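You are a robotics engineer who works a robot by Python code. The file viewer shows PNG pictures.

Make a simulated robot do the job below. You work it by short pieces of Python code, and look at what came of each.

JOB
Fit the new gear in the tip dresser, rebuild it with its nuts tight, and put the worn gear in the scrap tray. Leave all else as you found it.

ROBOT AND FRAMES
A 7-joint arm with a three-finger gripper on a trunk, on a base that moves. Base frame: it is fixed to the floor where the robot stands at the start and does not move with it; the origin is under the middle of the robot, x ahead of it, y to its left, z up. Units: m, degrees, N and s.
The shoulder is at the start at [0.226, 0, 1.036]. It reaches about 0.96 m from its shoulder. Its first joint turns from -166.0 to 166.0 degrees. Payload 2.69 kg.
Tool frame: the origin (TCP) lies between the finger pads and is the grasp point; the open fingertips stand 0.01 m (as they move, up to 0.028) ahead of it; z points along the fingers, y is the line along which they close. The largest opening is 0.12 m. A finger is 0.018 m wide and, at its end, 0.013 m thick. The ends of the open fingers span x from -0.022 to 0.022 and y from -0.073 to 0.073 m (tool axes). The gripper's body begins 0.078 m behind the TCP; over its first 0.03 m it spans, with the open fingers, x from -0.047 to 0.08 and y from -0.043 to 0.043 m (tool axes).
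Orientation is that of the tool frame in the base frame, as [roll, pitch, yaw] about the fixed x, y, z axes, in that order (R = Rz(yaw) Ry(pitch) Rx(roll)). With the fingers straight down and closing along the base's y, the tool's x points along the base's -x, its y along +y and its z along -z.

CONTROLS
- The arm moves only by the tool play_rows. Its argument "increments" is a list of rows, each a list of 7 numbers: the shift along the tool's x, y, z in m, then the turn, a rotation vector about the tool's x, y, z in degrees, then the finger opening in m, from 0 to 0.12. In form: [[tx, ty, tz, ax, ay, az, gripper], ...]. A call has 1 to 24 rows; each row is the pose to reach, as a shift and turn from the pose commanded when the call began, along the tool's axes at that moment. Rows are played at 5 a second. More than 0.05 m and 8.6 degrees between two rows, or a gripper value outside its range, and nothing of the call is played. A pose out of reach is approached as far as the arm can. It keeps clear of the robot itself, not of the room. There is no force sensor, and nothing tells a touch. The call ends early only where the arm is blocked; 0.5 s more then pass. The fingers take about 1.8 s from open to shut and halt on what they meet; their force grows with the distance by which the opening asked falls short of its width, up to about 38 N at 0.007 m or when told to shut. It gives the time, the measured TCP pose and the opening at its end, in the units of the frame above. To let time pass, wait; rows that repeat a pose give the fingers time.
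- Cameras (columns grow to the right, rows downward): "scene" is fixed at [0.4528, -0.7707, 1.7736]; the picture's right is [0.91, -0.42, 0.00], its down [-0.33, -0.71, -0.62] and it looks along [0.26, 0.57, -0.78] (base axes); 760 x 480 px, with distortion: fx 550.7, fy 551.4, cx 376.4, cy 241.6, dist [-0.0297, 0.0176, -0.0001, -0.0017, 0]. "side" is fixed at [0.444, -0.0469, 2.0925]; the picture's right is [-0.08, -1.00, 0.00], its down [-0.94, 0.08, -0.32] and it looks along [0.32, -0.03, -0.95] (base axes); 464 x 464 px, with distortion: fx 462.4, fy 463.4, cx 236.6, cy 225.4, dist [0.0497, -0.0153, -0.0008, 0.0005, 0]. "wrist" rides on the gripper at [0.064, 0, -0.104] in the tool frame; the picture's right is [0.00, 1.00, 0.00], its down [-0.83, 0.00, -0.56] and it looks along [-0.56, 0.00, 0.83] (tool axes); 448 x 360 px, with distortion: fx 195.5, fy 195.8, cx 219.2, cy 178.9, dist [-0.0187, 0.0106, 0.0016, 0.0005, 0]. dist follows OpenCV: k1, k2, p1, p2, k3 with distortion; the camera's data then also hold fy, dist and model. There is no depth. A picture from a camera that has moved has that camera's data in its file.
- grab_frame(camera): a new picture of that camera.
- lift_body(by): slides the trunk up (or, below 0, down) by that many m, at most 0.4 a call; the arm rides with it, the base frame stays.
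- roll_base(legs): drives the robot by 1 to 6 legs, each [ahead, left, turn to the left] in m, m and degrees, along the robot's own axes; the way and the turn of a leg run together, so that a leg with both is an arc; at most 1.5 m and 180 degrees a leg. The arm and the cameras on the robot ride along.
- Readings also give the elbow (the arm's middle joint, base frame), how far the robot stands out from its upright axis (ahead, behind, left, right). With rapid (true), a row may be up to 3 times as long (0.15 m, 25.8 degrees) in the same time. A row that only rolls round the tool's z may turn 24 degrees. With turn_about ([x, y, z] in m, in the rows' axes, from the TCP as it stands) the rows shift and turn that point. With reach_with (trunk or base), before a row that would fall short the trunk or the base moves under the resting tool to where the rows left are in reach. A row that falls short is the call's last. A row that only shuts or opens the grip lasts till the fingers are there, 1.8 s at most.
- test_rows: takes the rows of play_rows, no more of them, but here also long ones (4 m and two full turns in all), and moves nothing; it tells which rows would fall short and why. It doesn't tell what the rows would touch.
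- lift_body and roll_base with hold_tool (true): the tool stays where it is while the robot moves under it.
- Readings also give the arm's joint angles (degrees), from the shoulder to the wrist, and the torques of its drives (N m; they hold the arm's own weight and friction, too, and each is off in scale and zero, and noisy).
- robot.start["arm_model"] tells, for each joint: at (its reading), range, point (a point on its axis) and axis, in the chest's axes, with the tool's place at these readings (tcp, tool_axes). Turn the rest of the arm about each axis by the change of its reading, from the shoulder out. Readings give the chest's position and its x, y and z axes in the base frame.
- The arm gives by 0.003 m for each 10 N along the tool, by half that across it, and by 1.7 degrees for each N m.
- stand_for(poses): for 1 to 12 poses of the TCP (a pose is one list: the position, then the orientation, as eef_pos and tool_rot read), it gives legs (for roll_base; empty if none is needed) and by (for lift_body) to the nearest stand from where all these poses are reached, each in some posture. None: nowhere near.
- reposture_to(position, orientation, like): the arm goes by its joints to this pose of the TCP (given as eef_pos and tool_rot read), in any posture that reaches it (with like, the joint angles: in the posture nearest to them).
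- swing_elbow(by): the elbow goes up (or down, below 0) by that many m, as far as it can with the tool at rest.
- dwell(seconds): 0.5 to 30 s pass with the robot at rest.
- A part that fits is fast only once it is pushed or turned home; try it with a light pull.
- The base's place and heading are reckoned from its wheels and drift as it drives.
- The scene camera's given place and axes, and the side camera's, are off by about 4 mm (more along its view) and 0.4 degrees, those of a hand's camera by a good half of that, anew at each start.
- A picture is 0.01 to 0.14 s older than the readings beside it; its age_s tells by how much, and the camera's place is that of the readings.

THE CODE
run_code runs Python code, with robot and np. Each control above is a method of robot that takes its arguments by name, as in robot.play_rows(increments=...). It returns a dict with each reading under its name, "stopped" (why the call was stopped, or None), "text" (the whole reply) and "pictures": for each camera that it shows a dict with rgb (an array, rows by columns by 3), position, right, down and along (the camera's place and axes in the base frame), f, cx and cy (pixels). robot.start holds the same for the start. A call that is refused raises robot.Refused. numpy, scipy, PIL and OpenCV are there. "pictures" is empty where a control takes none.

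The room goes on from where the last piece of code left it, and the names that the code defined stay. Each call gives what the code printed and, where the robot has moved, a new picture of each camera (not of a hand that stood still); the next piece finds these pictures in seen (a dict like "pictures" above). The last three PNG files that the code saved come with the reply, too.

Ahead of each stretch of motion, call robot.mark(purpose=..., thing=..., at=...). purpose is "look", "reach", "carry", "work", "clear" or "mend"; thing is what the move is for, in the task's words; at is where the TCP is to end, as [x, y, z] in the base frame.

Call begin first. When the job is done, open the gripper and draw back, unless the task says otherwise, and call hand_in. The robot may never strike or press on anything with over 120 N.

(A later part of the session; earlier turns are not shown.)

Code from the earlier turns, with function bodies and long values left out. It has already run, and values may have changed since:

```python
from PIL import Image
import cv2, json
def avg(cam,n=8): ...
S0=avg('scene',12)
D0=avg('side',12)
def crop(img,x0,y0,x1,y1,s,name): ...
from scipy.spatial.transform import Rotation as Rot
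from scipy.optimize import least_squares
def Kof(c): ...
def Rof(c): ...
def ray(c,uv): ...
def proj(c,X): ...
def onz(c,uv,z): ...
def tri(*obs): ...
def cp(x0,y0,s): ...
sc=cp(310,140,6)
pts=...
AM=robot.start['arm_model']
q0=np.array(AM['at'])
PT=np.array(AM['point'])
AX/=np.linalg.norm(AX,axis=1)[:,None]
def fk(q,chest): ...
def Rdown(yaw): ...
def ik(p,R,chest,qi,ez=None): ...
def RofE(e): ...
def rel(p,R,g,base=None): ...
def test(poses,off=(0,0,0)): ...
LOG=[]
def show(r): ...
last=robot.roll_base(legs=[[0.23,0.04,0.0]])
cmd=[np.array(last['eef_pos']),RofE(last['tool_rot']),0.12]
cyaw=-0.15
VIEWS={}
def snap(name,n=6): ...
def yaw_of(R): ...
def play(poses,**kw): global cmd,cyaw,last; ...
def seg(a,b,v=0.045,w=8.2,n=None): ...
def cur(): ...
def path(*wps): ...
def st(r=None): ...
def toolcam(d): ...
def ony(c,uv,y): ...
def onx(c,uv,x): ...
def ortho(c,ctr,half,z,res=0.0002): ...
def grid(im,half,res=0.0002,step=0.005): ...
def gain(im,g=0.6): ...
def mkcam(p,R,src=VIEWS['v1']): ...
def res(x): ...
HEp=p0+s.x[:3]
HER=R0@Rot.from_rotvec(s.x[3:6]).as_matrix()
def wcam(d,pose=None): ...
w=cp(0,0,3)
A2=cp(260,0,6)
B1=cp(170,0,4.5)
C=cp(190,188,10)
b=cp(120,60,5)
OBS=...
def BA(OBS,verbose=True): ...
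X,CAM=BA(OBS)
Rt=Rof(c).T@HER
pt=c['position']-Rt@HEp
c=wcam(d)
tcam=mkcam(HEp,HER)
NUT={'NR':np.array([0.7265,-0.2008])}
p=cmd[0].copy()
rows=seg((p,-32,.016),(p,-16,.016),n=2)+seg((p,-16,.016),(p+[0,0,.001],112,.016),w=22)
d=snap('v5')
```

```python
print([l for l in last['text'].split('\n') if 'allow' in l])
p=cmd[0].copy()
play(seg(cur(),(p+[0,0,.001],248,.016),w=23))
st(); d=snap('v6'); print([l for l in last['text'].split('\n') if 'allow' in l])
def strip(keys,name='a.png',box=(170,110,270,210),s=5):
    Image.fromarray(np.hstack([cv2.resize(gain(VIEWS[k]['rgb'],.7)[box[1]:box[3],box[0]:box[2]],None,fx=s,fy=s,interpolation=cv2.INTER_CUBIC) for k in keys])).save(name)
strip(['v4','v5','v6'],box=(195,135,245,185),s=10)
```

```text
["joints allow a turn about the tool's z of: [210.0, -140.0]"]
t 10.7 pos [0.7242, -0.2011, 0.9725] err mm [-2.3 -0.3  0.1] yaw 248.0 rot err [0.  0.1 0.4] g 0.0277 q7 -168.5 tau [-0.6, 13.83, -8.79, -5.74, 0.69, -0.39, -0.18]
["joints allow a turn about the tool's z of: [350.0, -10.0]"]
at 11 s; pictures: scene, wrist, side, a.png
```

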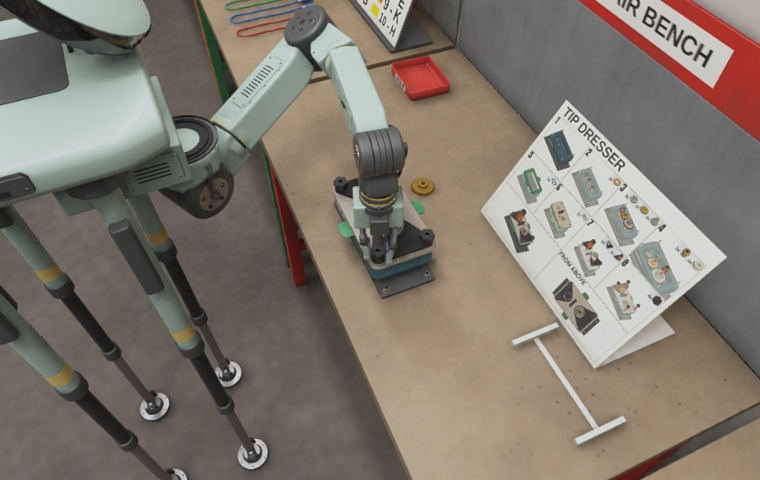

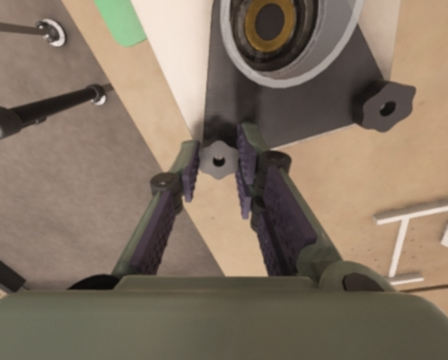

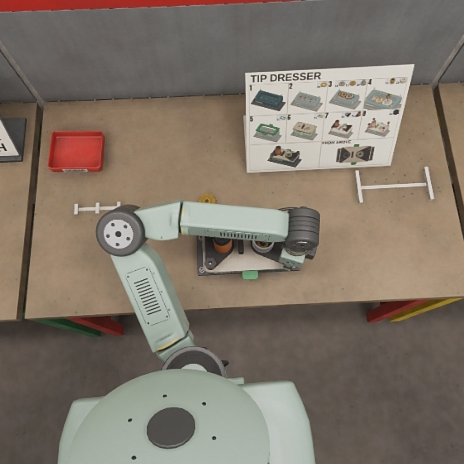

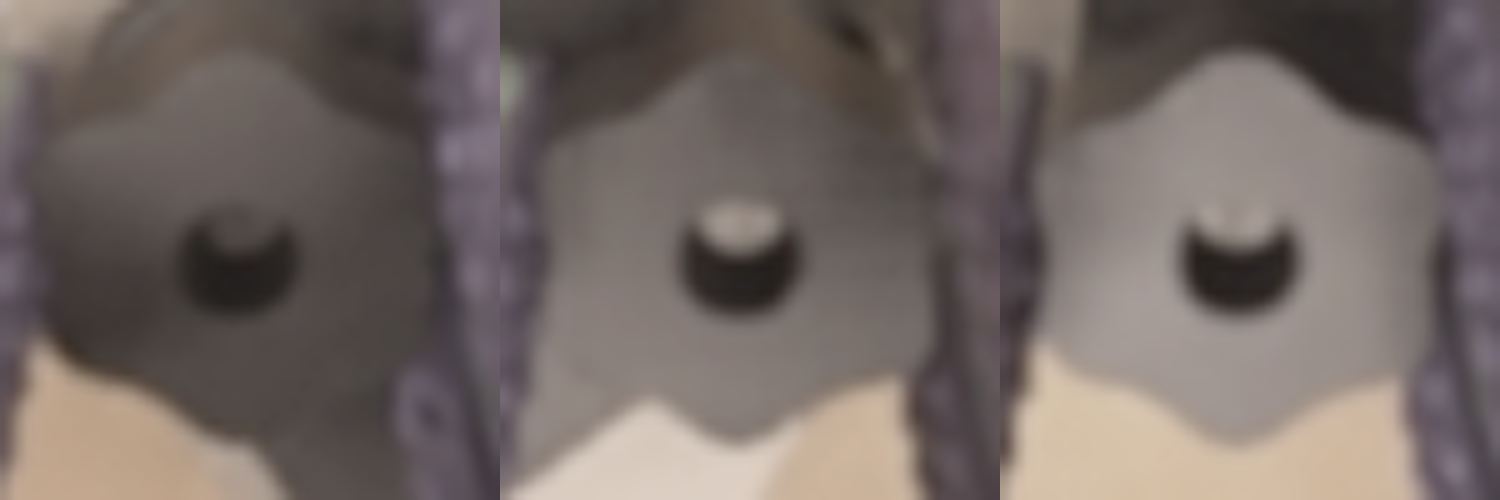

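```python
p=cmd[0].copy()
play([(p+[0,0,.003],248,.016)])
st(); d=snap('v7'); strip(['v4','v6','v7'],box=(195,135,245,185),s=10)
print(VIEWS['v6']['position'],VIEWS['v7']['position'])
a=VIEWS['v6']['rgb'].astype(int);b_=VIEWS['v7']['rgb'].astype(int)
Image.fromarray(np.clip(128+3*(b_-a),0,255).astype(np.uint8)).resize((896,720)).save('b.png')
```

```text
t 11.0 pos [0.7242, -0.2011, 0.9725] err mm [-2.3 -0.3 -2.9] yaw 248 rot err [0.  0.1 0.5] g 0.0277 q7 -168.6 tau [-1.15, 15.35, -12.29, -5.75, 0.42, -0.08, 0.02]
[ 0.7499 -0.1413  1.0755] [ 0.7499 -0.1413  1.0755]
at 11 s; pictures: scene, wrist, side, a.png, b.png
```

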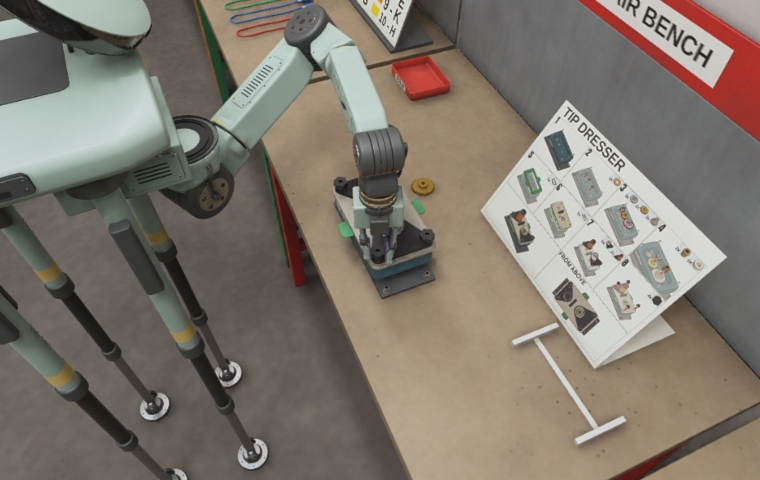

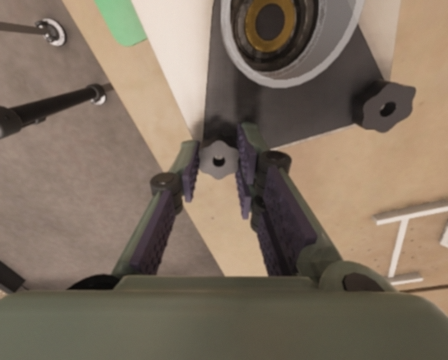

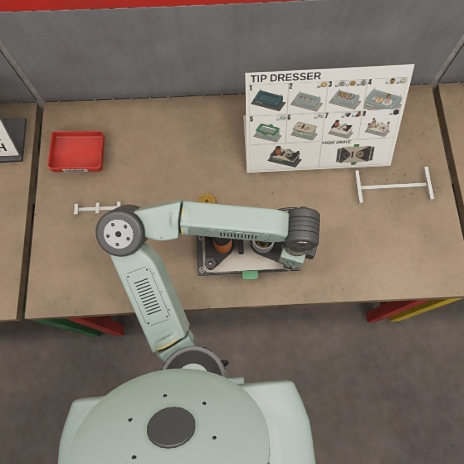

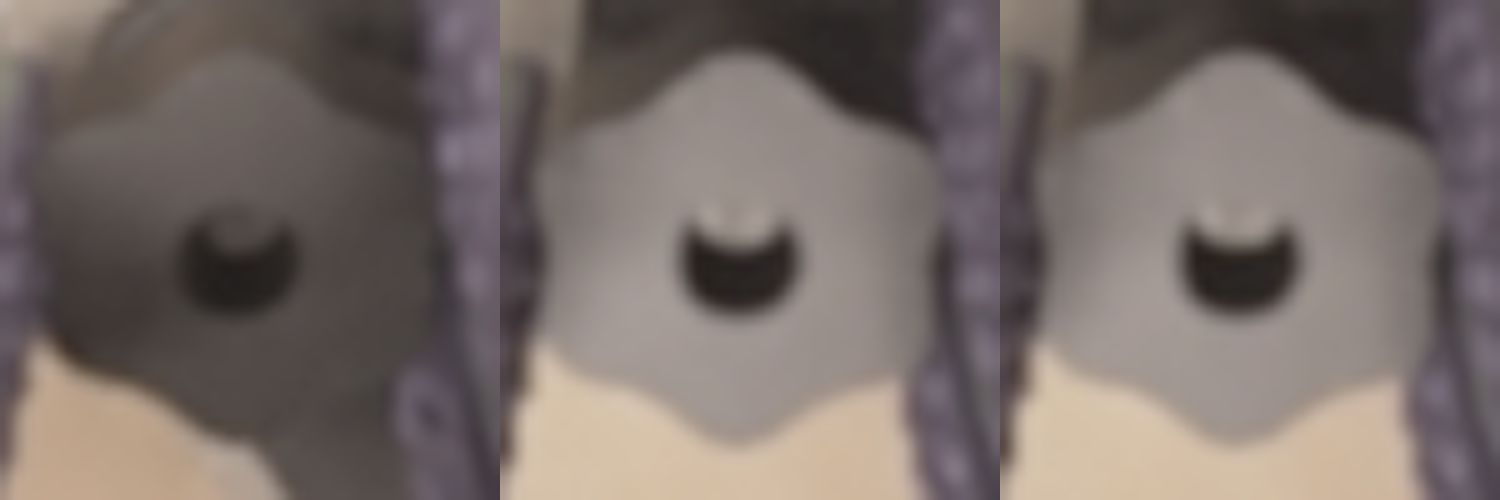

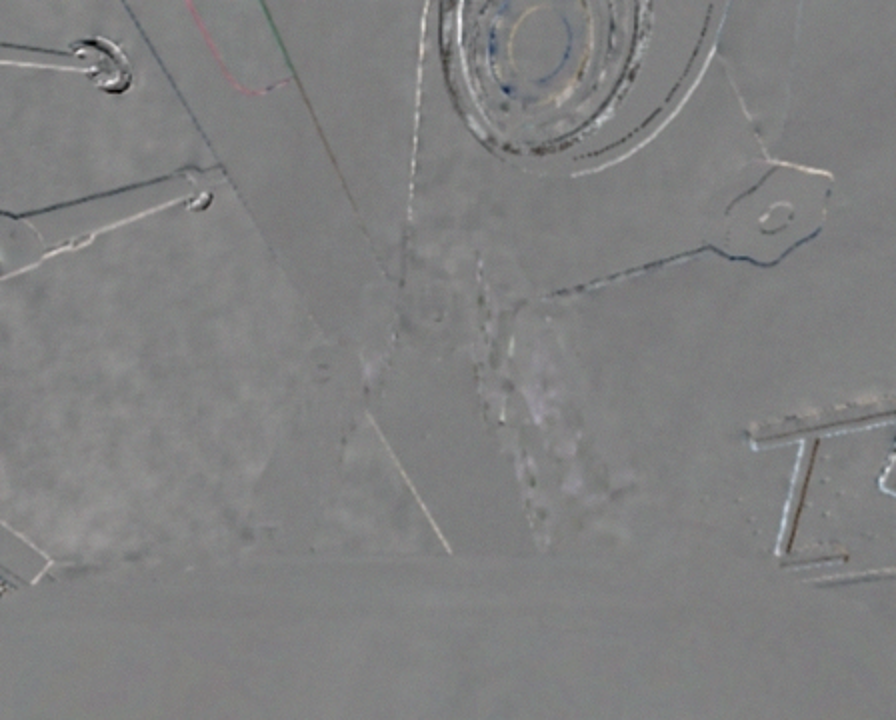

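```python
GO,GC=0.040,0.016
def P3(xy,z): return np.array([xy[0],xy[1],z])
def restroke(xy,z,y0,y1,dz):
    a=cur(); rows=[(a[0],a[1],GO)]
    rows+=seg((a[0],a[1],GO),(P3(xy,z),y0,GO),w=23.5)
    rows+=[(P3(xy,z),y0,GO),(P3(xy,z),y0,GC)]
    play(rows)
    play(seg(cur(),(P3(xy,z+dz),y1,GC),w=23.5)+[(P3(xy,z+dz),y1,GC)][:0])
restroke(NUT['NR'],0.9714,-52,248,0.004)
st(); d=snap('v8'); strip(['v4','v7','v8'],box=(195,135,245,185),s=10)
print(VIEWS['v7']['position'],VIEWS['v8']['position']); st(LOG[-2][3])
```

```text
t 18.6 pos [0.7246, -0.201, 0.9736] err mm [-1.9 -0.2 -1.8] yaw 248.0 rot err [-0.1  0.1  0.2] g 0.028 q7 -168.4 tau [0.01, 15.23, -12.56, -6.55, 1.02, -0.87, -0.12]
[ 0.7499 -0.1413  1.0755] [ 0.7497 -0.1418  1.0767]
t 15.6 pos [0.726, -0.2002, 0.9725] err mm [-0.5  0.6 -2.9] yaw 248.0 rot err [-0.   0.1 60. ] g 0.028 q7 126.7 tau [-0.28, 14.67, -8.59, -2.71, 0.01, -0.12, 0.01]
at 19 s; pictures: scene, wrist, side, a.png
```

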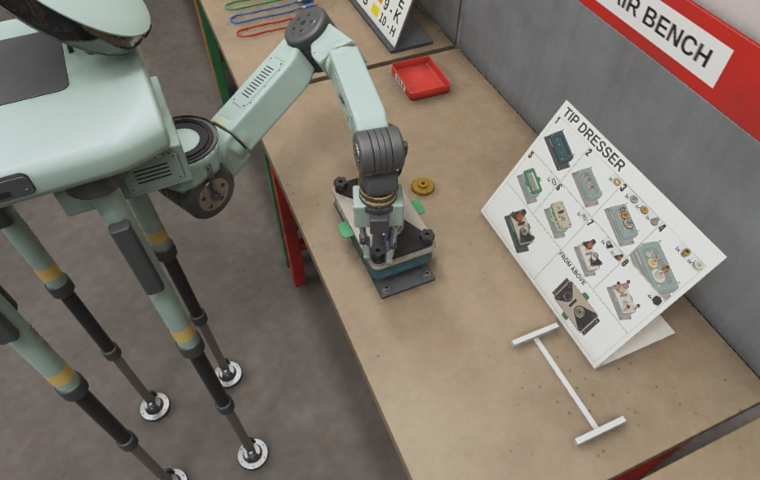

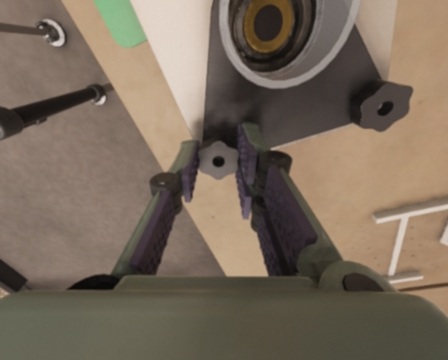

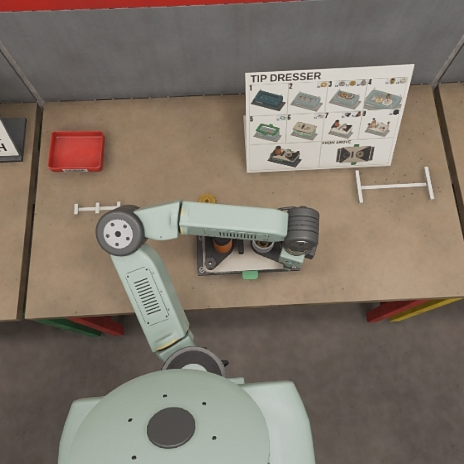

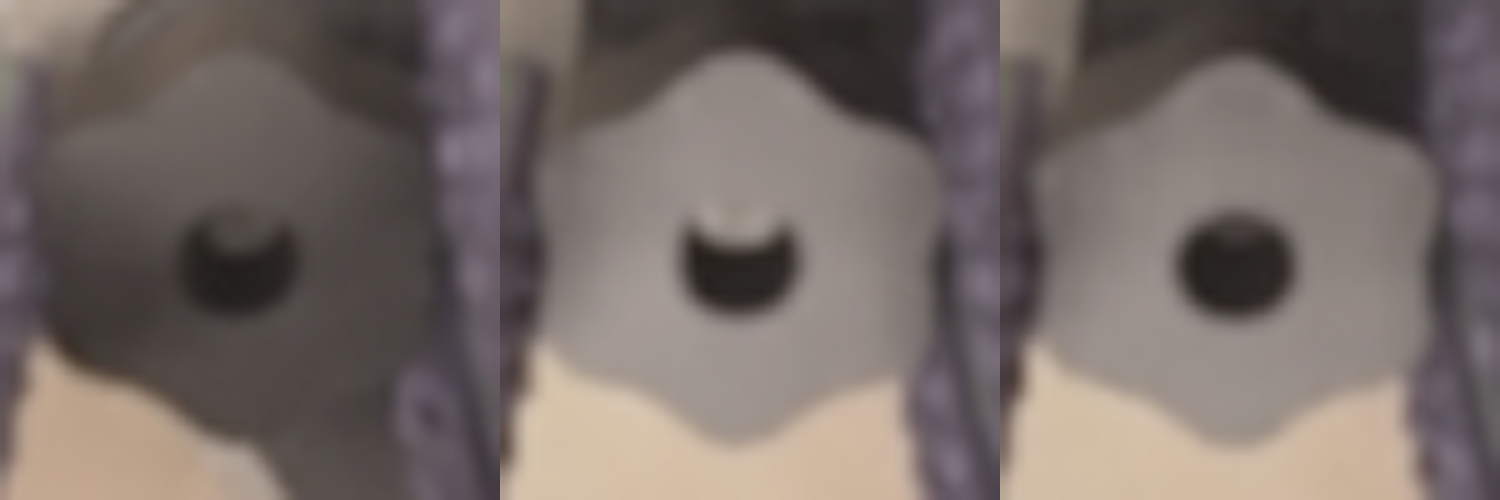

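```python
def jac(q,chest):
    R=np.eye(3);t=np.zeros(3);ps=[];ax=[]
    for i in range(7):
        ps.append(R@PT[i]+t+chest); ax.append(R@AX[i])
        Ri=Rot.from_rotvec(AX[i]*np.radians(q[i]-q0[i])).as_matrix(); t=R@(PT[i]-Ri@PT[i])+t; R=R@Ri
    p=R@np.array(AM['tcp'])+t+chest
    return np.array([np.r_[np.cross(a,p-o),a] for a,o in zip(ax,ps)])
def force(r,r0):
    """force that the arm exerts on the world, relative to reading r0"""
    J=jac(np.array(r['joint angles']),np.array(r['chest position']))[:,:3]
    W=np.array([1,1,1,1.5,3,3,0])[:,None]
    return np.linalg.lstsq(J*W,(np.array(r['joint torques'])-np.array(r0['joint torques']))*W[:,0],rcond=None)[0].round(1)
for l in LOG[2:]: print(l[1],l[2],force(l[3],LOG[2][3]))
NUT['NR']=np.array([0.7260,-0.2006])
z=0.9726; turns=580
for k in range(2):
    restroke(NUT['NR'],z,-52,248,0.004); turns+=300; z+=0.0012
    F=force(last,LOG[2][3]); st(); print(turns,'F',F,'at grip',force(LOG[-2][3],LOG[2][3])); d=snap('s%d'%k)
    if F[2]<5: break
strip(['v8','s0','s%d'%k],box=(195,135,245,185),s=10)
```

```text
-32.0 0.04 [0. 0. 0.]
-32 0.016 [ 2.7  2.7 -0.4]
112.0 0.016 [ 0.7 -4.   3.1]
248.0 0.016 [ 4.5 -2.6  1.8]
248 0.016 [ 2.7 -0.6 11. ]
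-52 0.016 [ 0.4 -0.5 -1. ]
248.0 0.016 [ 4.3 -4.6 10. ]
t 26.4 pos [0.7262, -0.1996, 0.9752] err mm [ 0.2  1.  -1.4] yaw 248.0 rot err [ 0.1 -0.   0.2] g 0.028 q7 -167.1 tau [0.95, 13.92, -11.1, -5.56, -0.39, -0.77, -0.17]
880 F [-0.3 -3.5  7.6] at grip [-0.  -1.4 -1. ]
t 33.9 pos [0.7261, -0.2016, 0.9754] err mm [ 0.1 -1.  -2.4] yaw 248.0 rot err [0.  0.1 0.2] g 0.0279 q7 -167.7 tau [-0.83, 15.04, -11.84, -6.38, 0.23, 0.07, -0.1]
1180 F [ 2.6 -0.2 11.6] at grip [-1.7 -1.7 -0.9]
at 34 s; pictures: scene, wrist, side, a.png
```

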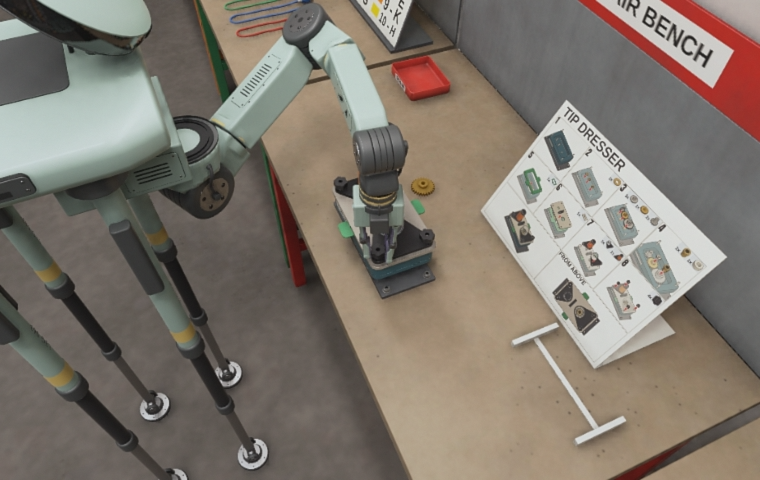

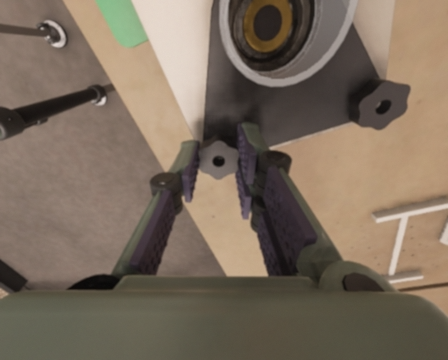

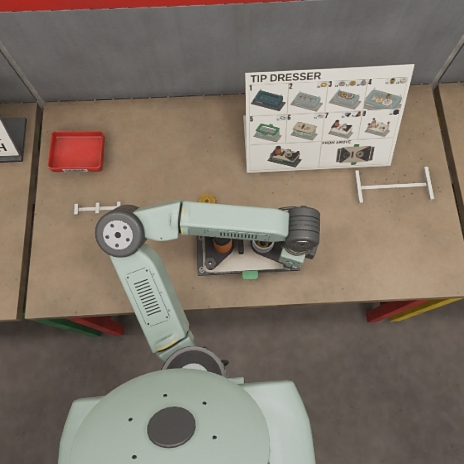

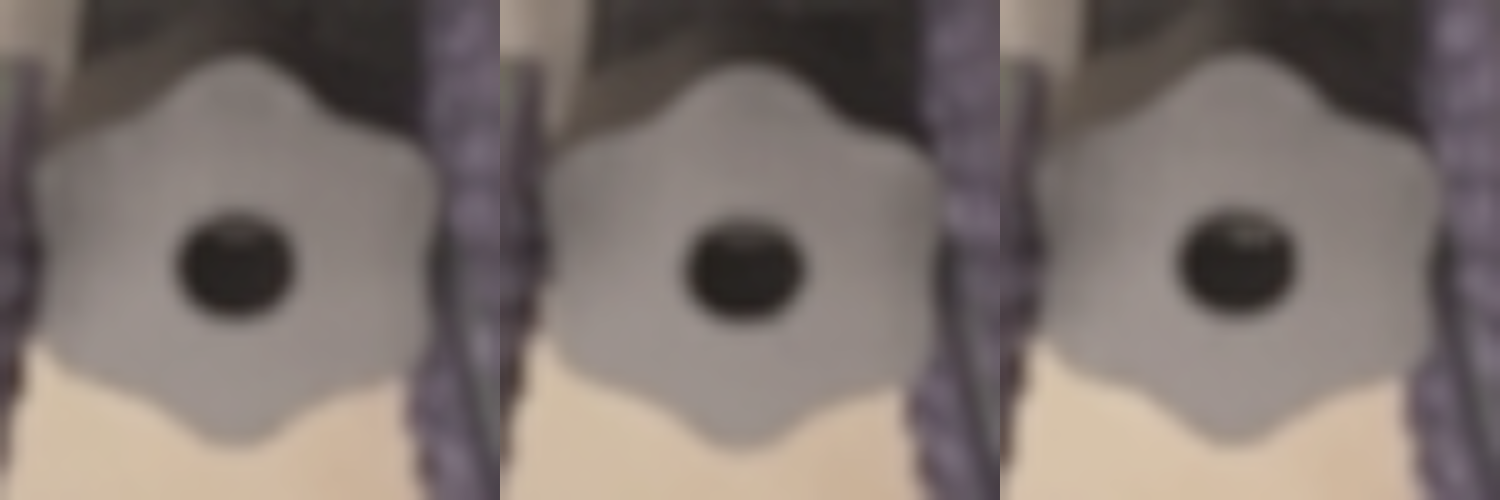

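```python
def track(a,b,uv,h=9):
    A=cv2.cvtColor(a,cv2.COLOR_RGB2GRAY);B=cv2.cvtColor(b,cv2.COLOR_RGB2GRAY)
    p,s,e=cv2.calcOpticalFlowPyrLK(A,B,np.float32(uv).reshape(-1,1,2),None,winSize=(2*h+1,2*h+1),maxLevel=2,criteria=(3,50,.001))
    return p.reshape(-1,2)
ref=VIEWS['v7']; c0=wcam(ref)
F=[((388,108),.9545),((368,128),.95),((412,90),.9545),((269,20),.925),((280,84),.973),((235,55),.973),((132,43),.922),((52,33),0),((97,95),0),((378,219),.86),((393,280),.86),((420,277),.86)]
uv=np.array([f[0] for f in F],float); Xw=np.array([onz(c0,f[0],f[1]) for f in F])
nut0=onz(c0,(218.5,160.7),.9555)
for k in('v6','v8','s0','s1'):
    u=track(ref['rgb'],VIEWS[k]['rgb'],uv)
    f=lambda x:((proj(mkcam(c0['position']+x[:3],Rof(c0)@Rot.from_rotvec(x[3:]).as_matrix().T),Xw)-u)).ravel()
    s=least_squares(f,np.zeros(6),loss='soft_l1',f_scale=.3,x_scale=.001)
    c=mkcam(c0['position']+s.x[:3],Rof(c0)@Rot.from_rotvec(s.x[3:]).as_matrix().T)
    n=track(ref['rgb'],VIEWS[k]['rgb'],[(218.5,175),(218.5,144)],7)-np.array([(218.5,175),(218.5,144)])
    o,dd=ray(c,np.array((218.5,160.7))+n.mean(0)); t=(nut0[:2]-o[:2])@dd[:2]/(dd[:2]@dd[:2])
    print(k,(s.x[:3]*1000).round(2),np.degrees(s.x[3:]).round(2),'rms',np.std(s.fun).round(2),'nut shift',n.round(2).tolist(),'nut',((o+t*dd-nut0)*1000).round(2))
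crop(gain(seen['scene']['rgb']),355,220,410,280,14,'a.png')
strip(['v4','v5','v7','v8','s0','s1'],'b.png',box=(208,150,230,172),s=11)
```

```text
v6 [ 0.11 -0.16  0.11] [ 0.01  0.02 -0.09] rms 0.19 nut shift [[0.0, -0.03], [-0.02, 0.01]] nut [ 0.01 -0.    0.29]
v8 [1.12 0.46 0.83] [-0.2   0.01 -0.34] rms 10.23 nut shift [[-0.54, 0.41], [-0.31, 1.08]] nut [ 0.31 -0.13  1.24]
s0 [0.67 0.84 2.57] [-0.07 -0.19 -0.42] rms 9.09 nut shift [[0.16, 0.86], [0.44, 1.76]] nut [ 0.43 -0.17  2.5 ]
s1 [ 0.54 -0.34  3.66] [ 0.07  0.01 -0.31] rms 8.88 nut shift [[-0.43, -0.02], [-0.19, 0.52]] nut [ 0.01 -0.01  3.92]
at 34 s; pictures: a.png, b.png
```

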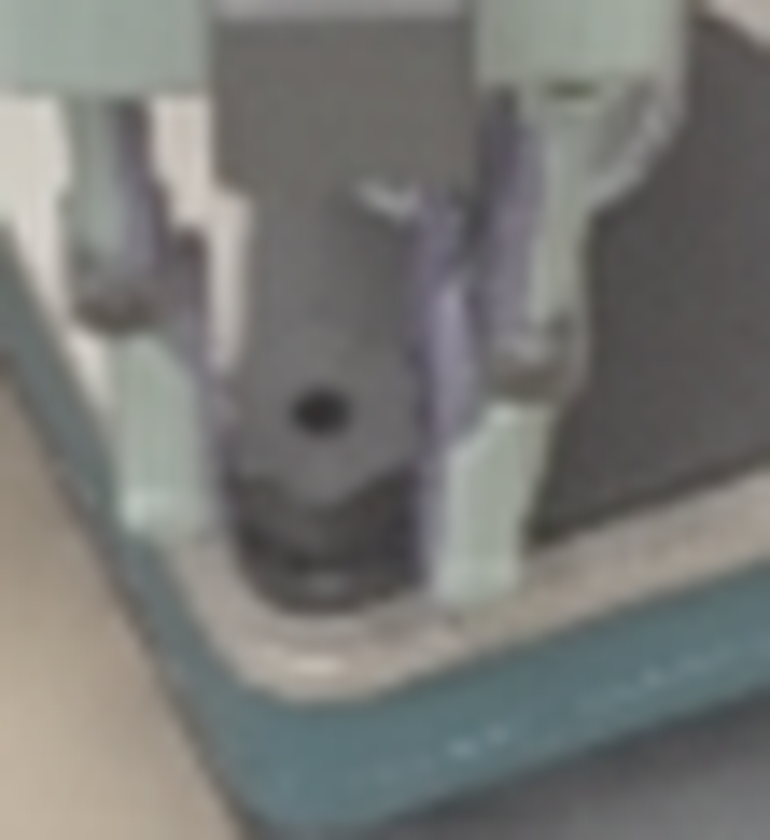

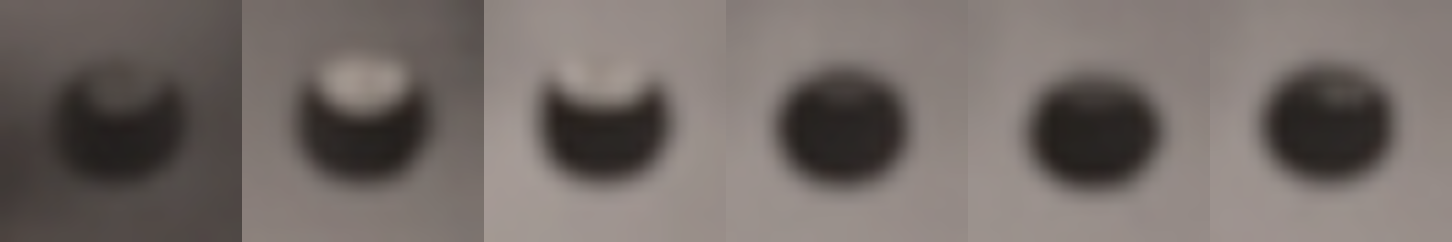

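```python
z=0.9753
for k in range(2,6):
    restroke(NUT['NR'],z,-52,248,0.004); turns+=300; z+=0.00125
    F=force(last,LOG[2][3]); st(); print(turns,'F',F,'at grip',force(LOG[-2][3],LOG[2][3])); d=snap('s%d'%k)
    if F[2]<5: break
strip(['s1','s2','s%d'%k],box=(195,135,245,185),s=10)
crop(gain(avg('scene',4)['rgb']),355,220,410,280,14,'b.png')
```

```text
t 41.6 pos [0.725, -0.2027, 0.9804] err mm [-1.  -2.1  1.1] yaw 248.0 rot err [-0.1  0.1  0.4] g 0.028 q7 -167.7 tau [0.4, 12.85, -8.3, -4.2, -0.13, -0.24, -0.07]
1480 F [ 1.  -1.7 -0.4] at grip [-1.4 -2.6 -0.2]
at 42 s; pictures: scene, wrist, side, a.png, b.png
```

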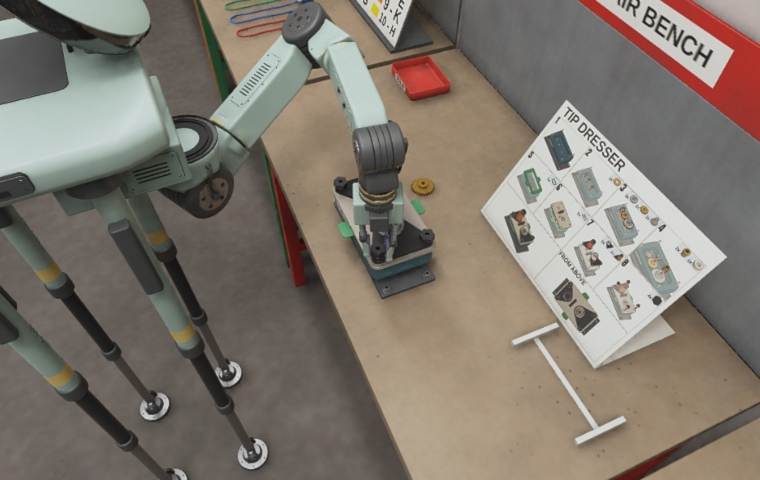

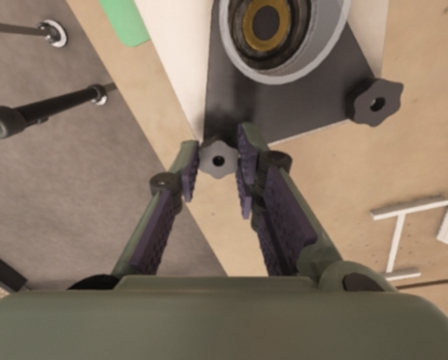

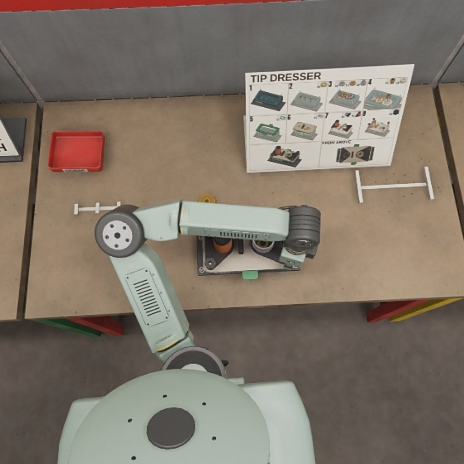

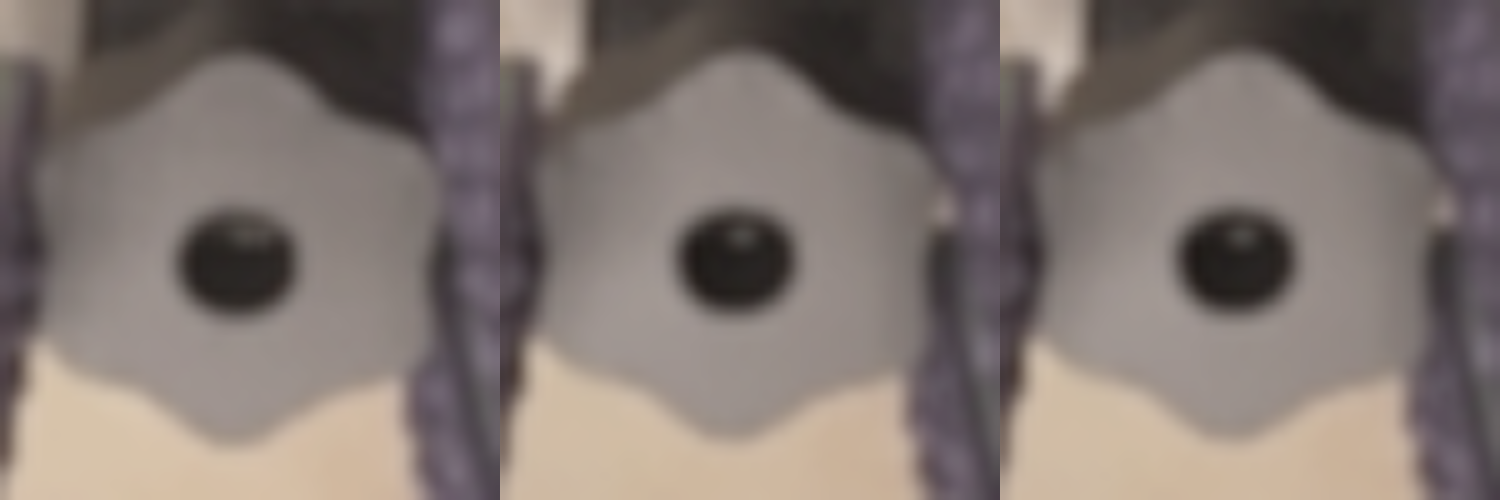

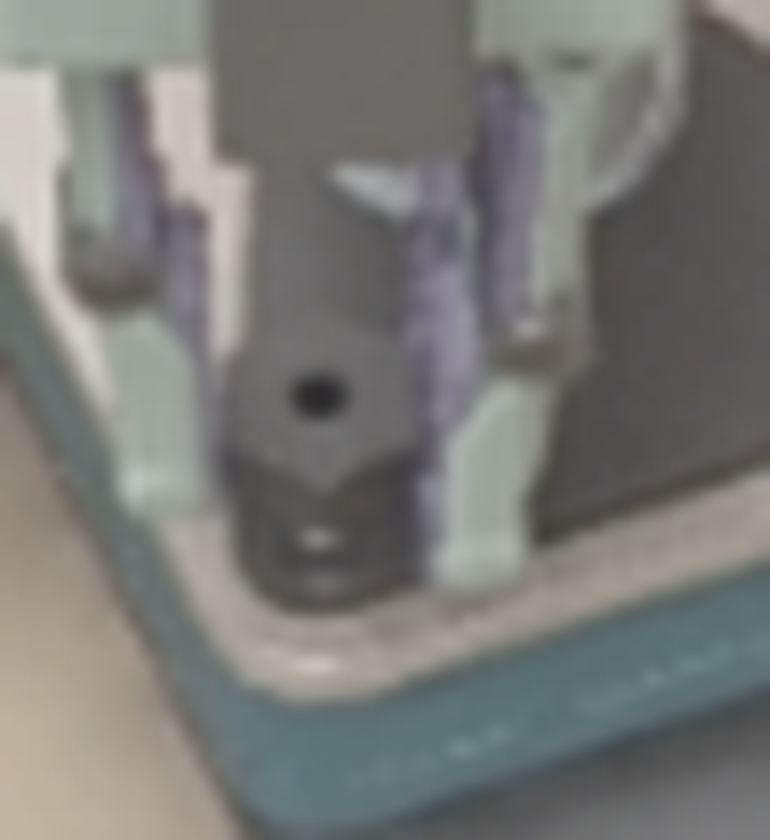

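```python
def flow(wps,yaw=None,g=None,v=0.04,r=0.03,w=23.0,yspan=(0,1),gspan=(0,1),ease=True,nmin=1):
    """smooth path from the present pose through wps (corners rounded by r)"""
    p0,y0,g0=cur(); pts=[p0]+[np.array(p,float) for p in wps]
    yaw=y0 if yaw is None else yaw; g=g0 if g is None else g
    dense=[pts[0]]
    for i in range(1,len(pts)-1):
        a,b_,c=pts[i-1],pts[i],pts[i+1]; ri=r[i-1] if hasattr(r,'__len__') else r
        la,lc=np.linalg.norm(b_-a),np.linalg.norm(c-b_)
        A=b_+(a-b_)/la*min(ri,la*(.5 if i>1 else 1)); Cc=b_+(c-b_)/lc*min(ri,lc*(.5 if i<len(pts)-2 else 1))
        for t in np.linspace(0,1,12): dense.append((1-t)**2*A+2*t*(1-t)*b_+t*t*Cc)
    dense.append(pts[-1]); dense=np.array(dense)
    s=np.r_[0,np.cumsum(np.linalg.norm(np.diff(dense,axis=0),axis=1))]; L=s[-1]
    n=max(nmin,int(np.ceil(L/v)))
    while True:
        t=np.arange(n+1)/n
        u=(0.35*t+0.65*(3*t*t-2*t**3)) if ease else t
        fy=np.clip((t-yspan[0])/(yspan[1]-yspan[0]),0,1); fg=np.clip((t-gspan[0])/(gspan[1]-gspan[0]),0,1)
        if np.max(np.diff(u))*L<=v and np.max(np.abs(np.diff(fy)))*abs(yaw-y0)<=w: break
        n+=1
    return [(np.array([np.interp(u[k]*L,s,dense[:,j]) for j in range(3)]),y0+(yaw-y0)*fy[k],g0+(g-g0)*fg[k]) for k in range(1,n+1)]
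PARK={'NR':np.array([0.72,-0.315]),'FR':np.array([0.80,-0.315])}
robot.mark(purpose='carry',thing='near right nut',at=[0.72,-0.315,0.881])
rows=seg(cur(),(P3(NUT['NR'],0.992),248,GC),n=2); a=cur()
cmd_s=(list(cmd),cyaw); cmd=[rows[-1][0],cmd[1],GC]
rows+=flow([P3(NUT['NR'],1.005),P3(PARK['NR'],1.005),P3(PARK['NR'],0.895)],yaw=98,r=[0.013,0.05],yspan=(0.05,.85))
cmd=cmd_s[0]
play(rows); st(); d=snap('p0'); FREE_R=last
crop(gain(d['rgb'],.8),0,0,448,290,3,'a.png')
crop(gain(avg('scene',4)['rgb']),370,260,470,360,9,'b.png')
```

```text
Traceback (most recent call last):
  File "code22", line 28, in <module>
    play(rows); st(); d=snap('p0'); FREE_R=last
    ~~~~^^^^^^
  File "code7", line 14, in play
    r=robot.play_rows(increments=rows,**kw); last=r
Refused: row 3 steps farther than a row can; nothing moved
at 42 s; pictures: scene, wrist, side
```

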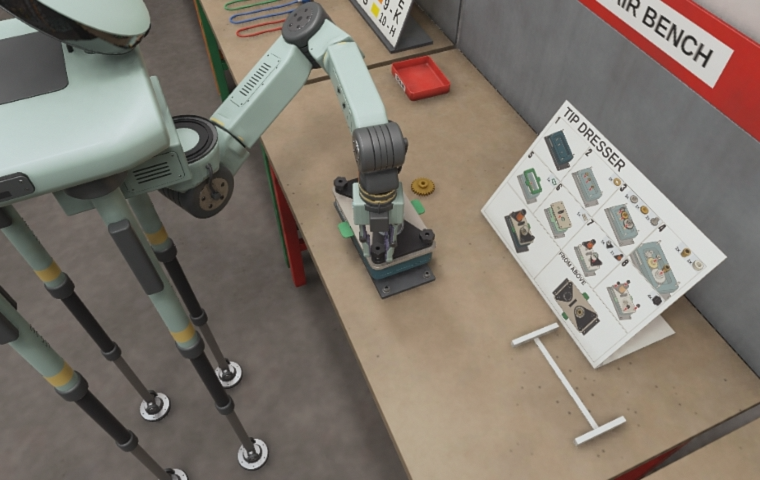

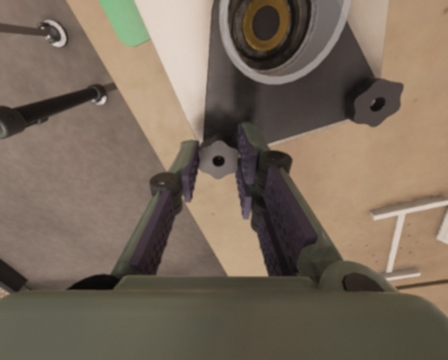

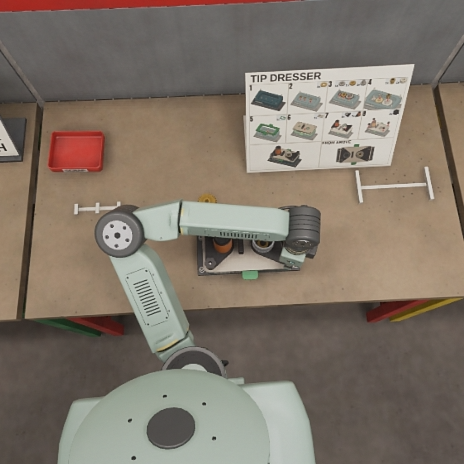

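```python
def flow(wps,yaw=None,g=None,v=0.04,r=0.03,w=8.4,yspan=(0,1),gspan=(0,1),ease=True,nmin=1,start=None):
    p0,y0,g0=start or cur(); pts=[np.array(p0,float)]+[np.array(p,float) for p in wps]
    yaw=y0 if yaw is None else yaw; g=g0 if g is None else g
    dense=[pts[0]]
    for i in range(1,len(pts)-1):
        a,b_,c=pts[i-1],pts[i],pts[i+1]; ri=r[i-1] if hasattr(r,'__len__') else r
        la,lc=np.linalg.norm(b_-a),np.linalg.norm(c-b_)
        A=b_+(a-b_)/la*min(ri,la*(.5 if i>1 else 1)); Cc=b_+(c-b_)/lc*min(ri,lc*(.5 if i<len(pts)-2 else 1))
        for t in np.linspace(0,1,12): dense.append((1-t)**2*A+2*t*(1-t)*b_+t*t*Cc)
    dense.append(pts[-1]); dense=np.array(dense)
    s=np.r_[0,np.cumsum(np.linalg.norm(np.diff(dense,axis=0),axis=1))]; L=s[-1]
    n=max(nmin,int(np.ceil(L/v)))
    while True:
        t=np.arange(n+1)/n
        u=(0.35*t+0.65*(3*t*t-2*t**3)) if ease else t
        fy=np.clip((t-yspan[0])/(yspan[1]-yspan[0]),0,1); fg=np.clip((t-gspan[0])/(gspan[1]-gspan[0]),0,1)
        if np.max(np.diff(u))*L<=v and np.max(np.abs(np.diff(fy)))*abs(yaw-y0)<=w: break
        n+=1
    return [(np.array([np.interp(u[k]*L,s,dense[:,j]) for j in range(3)]),y0+(yaw-y0)*fy[k],g0+(g-g0)*fg[k]) for k in range(1,n+1)]
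print(cur())
rows=seg(cur(),(P3(NUT['NR'],0.992),248,GC),n=2)
rows+=flow([P3(NUT['NR'],1.005),P3(PARK['NR'],1.005),P3(PARK['NR'],0.895)],yaw=98,r=[0.013,0.05],start=rows[-1])
play(rows); st(); d=snap('p0'); FREE_R=last
crop(gain(d['rgb'],.8),0,0,448,290,3,'a.png')
crop(gain(avg('scene',4)['rgb']),370,260,470,360,9,'b.png')
```

```text
(array([ 0.726 , -0.2006,  0.9793]), 248.0, 0.016)
t 46.0 pos [0.7203, -0.3162, 0.8959] err mm [ 0.3 -1.2  0.9] yaw 98.0 rot err [0.1 0.1 0.1] g 0.028 q7 -28.7 tau [0.18, 16.72, -10.08, -1.83, -0.01, -0.21, -0.05]
at 46 s; pictures: scene, wrist, side, a.png, b.png
```

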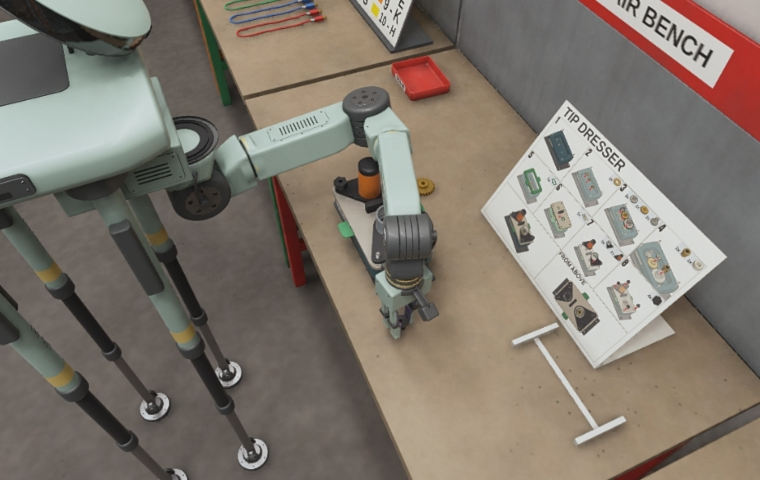

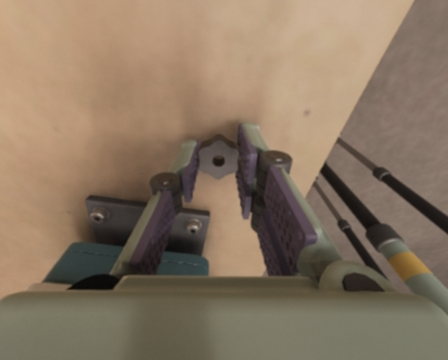

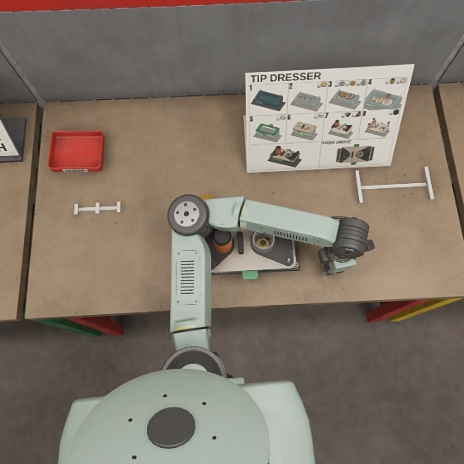

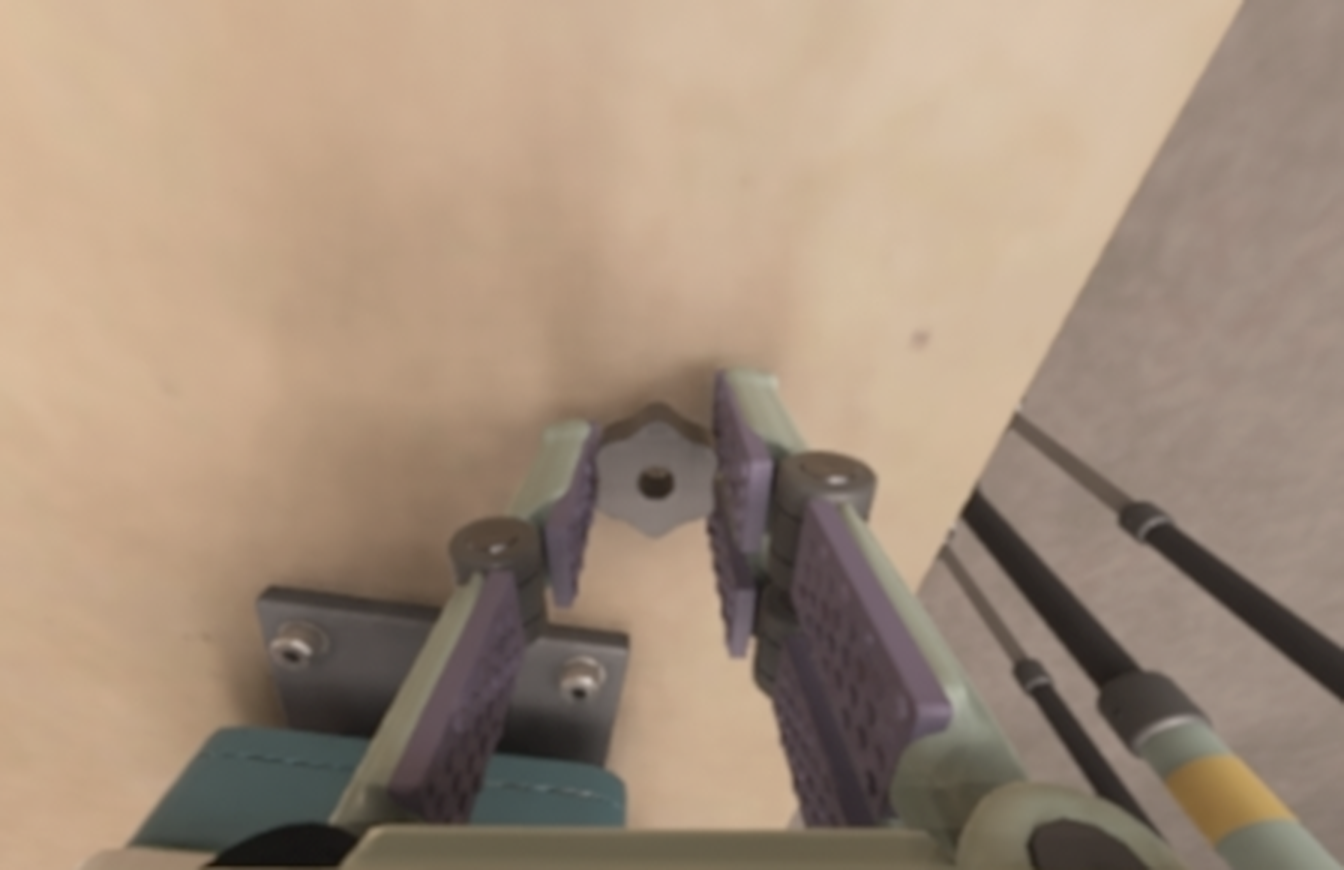

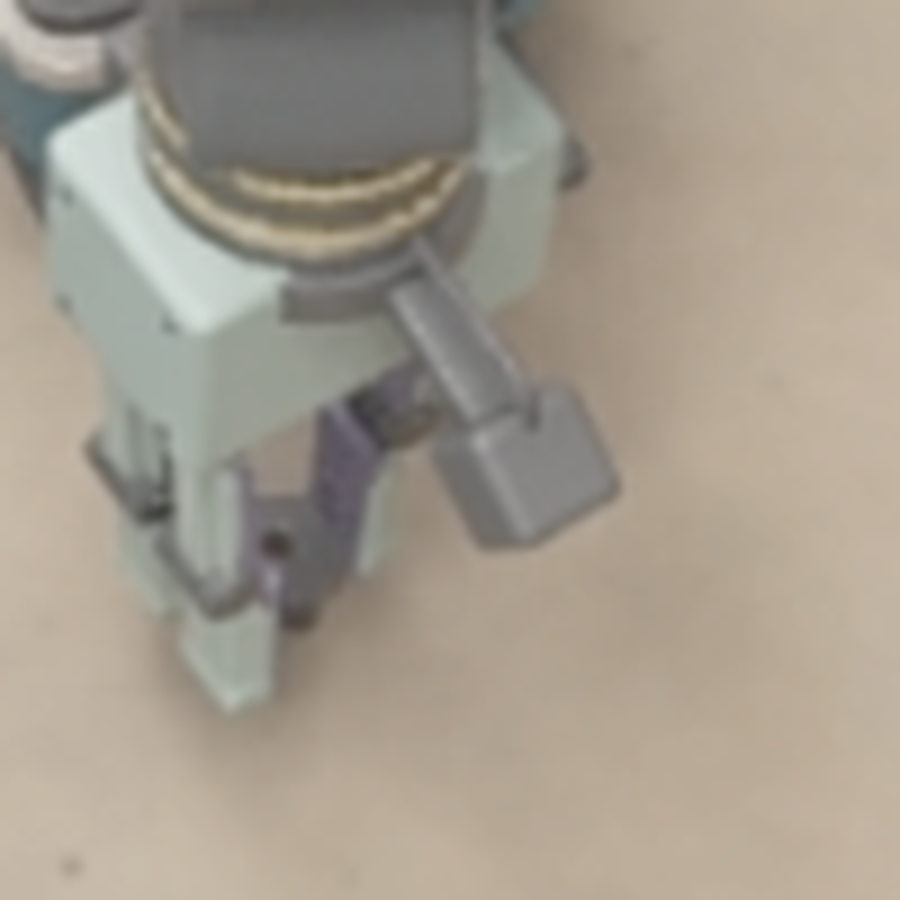

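```python
print(last['elbow'])
w=cp(0,0,3)
def blob(img,uv,h=4,dark=True):
    g=cv2.cvtColor(img,cv2.COLOR_RGB2GRAY).astype(float); u,v=np.round(uv).astype(int)
    for it in range(2):
        P_=g[v-h:v+h+1,u-h:u+h+1]; m=np.median(P_); W=np.clip((m-P_) if dark else (P_-m),0,None); W=np.clip(W-.3*W.max(),0,None)
        yy,xx=np.mgrid[v-h:v+h+1,u-h:u+h+1]; c=np.array([(W*xx).sum(),(W*yy).sum()])/W.sum(); u,v=np.round(c).astype(int)
    return c
OBS['speckA']={'v1':blob(VIEWS['v1']['rgb'],w(321,319)),'v2':blob(VIEWS['v2']['rgb'],(98,122)),'p0':blob(VIEWS['p0']['rgb'],w(921,339)),'S':blob(S0['rgb'],(377.4,355.7),3)}
OBS['baseNR']['p0']=w(629,645)
OBS['scrNR']={'p0':w(581,691),'S':sc(459,884),'v5':(225,90)}
OBS['scrFR']={'p0':w(292,654),'S':sc(701,800),'v5':(132,46)}
OBS['FR']['v5']=(49,92); OBS['FR']['v7']=(388,108); OBS['gear']['v5']=(26,195)
OBS['speck']['v1']=blob(VIEWS['v1']['rgb'],OBS['speck']['v1'],3)
X,CAM=BA(OBS)
```

```text
[0.812, 0.0284, 1.0785]
D [ 2.5 -0.3 -3.3] [0.1  0.   0.16]
S [ 1.3 -0.7  3.8] [-0.24 -0.26  0.16]
p0 [ 0.3  0.1 -0.1] [-0.03  0.03 -0.01]
v1 [ 0.7 -0.3 -0.2] [ 0.04  0.09 -0.  ]
v2 [-0.7  0.3  0.3] [-0.08  0.    0.07]
v5 [-0.8 -0.7  0. ] [ 0.06 -0.14 -0.36]
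v7 [ 0.3  0.5 -0. ] [ 0.04 -0.02  0.04]
NR [ 0.7258 -0.2004  0.9552]
FR [ 0.8293 -0.2041  0.9565]
NL [ 0.732  -0.0011  0.9549]
FL [ 0.836  -0.004   0.9545]
gear [0.9369 0.0014 0.8603]
baseNR [ 0.7181 -0.2394  0.8539]
speck [ 0.7182 -0.0235  0.8444]
speckA [ 0.6581 -0.3486  0.8477]
hNR [ 0.7572 -0.0862  0.9504]
hFR [ 0.8078 -0.0882  0.9517]
hNL [ 0.7569 -0.0759  0.951 ]
hFL [ 0.8083 -0.0776  0.9512]
hbase [ 0.7564 -0.0873  0.9307]
guard [ 0.7794 -0.1407  0.9736]
motor [ 0.783  -0.0371  1.0136]
r1L [0.9473 0.3729 0.851 ]
r2RN [ 0.8909 -0.635   0.8641]
r2LN [ 0.8973 -0.4353  0.8608]
boardTL [ 1.1683 -0.1266  1.1122]
boardTR [ 1.1534 -0.5454  1.1154]
scrNR [ 0.732  -0.2291  0.8667]
scrFR [ 0.8222 -0.2312  0.8658]
rms 0.5048888771676896
at 46 s; pictures: none, as the robot has not moved
```

```python
last=robot.swing_elbow(by=0.09); st(); print(last['elbow'],last['joint angles'],last['chest position']); FREE_R=last
play(seg(cur(),(P3(PARK['NR'],0.8815),98,GC),n=3)); st(); print(force(last,FREE_R),last['elbow'])
d=snap('p1')
```

```text
t 47.0 pos [0.7203, -0.3159, 0.8959] err mm [ 0.3 -0.9  0.9] yaw 98.0 rot err [0.1 0.1 0.2] g 0.028 q7 -25.4 tau [-0.61, 15.86, -10.17, -2.79, -0.15, -0.13, -0.01]
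[0.7947, 0.0358, 1.1615] [-5.5, 110.1, 88.6, 113.3, 70.8, 83.5, -25.4] [0.3532, 0.0401, 1.0371]
t 47.9 pos [0.7196, -0.316, 0.8821] err mm [-0.4 -1.   0.6] yaw 98.0 rot err [0.1 0.1 0.2] g 0.028 q7 -26.7 tau [0.02, 16.95, -10.12, -2.47, 0.12, -0.13, -0.13]
[ 0.2 -0.2  0.6] [0.8015, 0.0388, 1.1411]
at 48 s; pictures: scene, wrist, side
```

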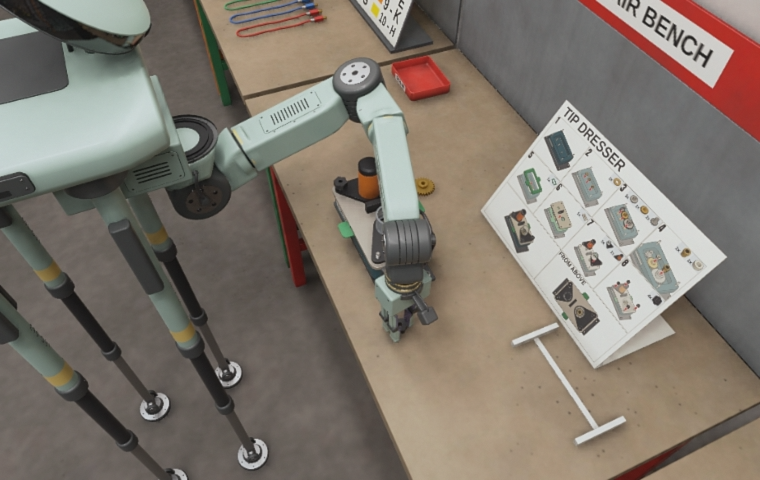

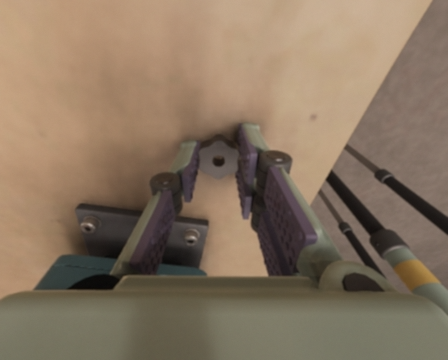

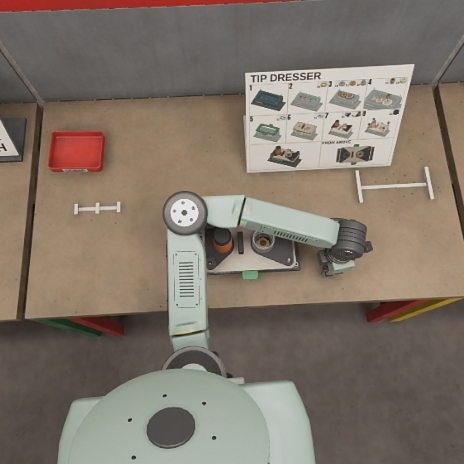

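```python
def touch_down(zmin,step=0.002,ref=None,thr=3.0,verbose=True):
    ref=ref or last
    while cmd[0][2]-step>=zmin-1e-6:
        play([(cmd[0]-[0,0,step],cyaw,cmd[2])]); F=force(last,ref)
        if verbose: print('z',round(cmd[0][2],4),'read',last['eef_pos'],'F',F)
        if F[2]<-thr: return True
    return False
print(touch_down(0.8755,0.002)); d=snap('p2')
```

```text
z 0.8795 read [0.7194, -0.3162, 0.8821] F [ 0.2  0.7 -4.2]
True
at 49 s; pictures: scene, wrist, side
```

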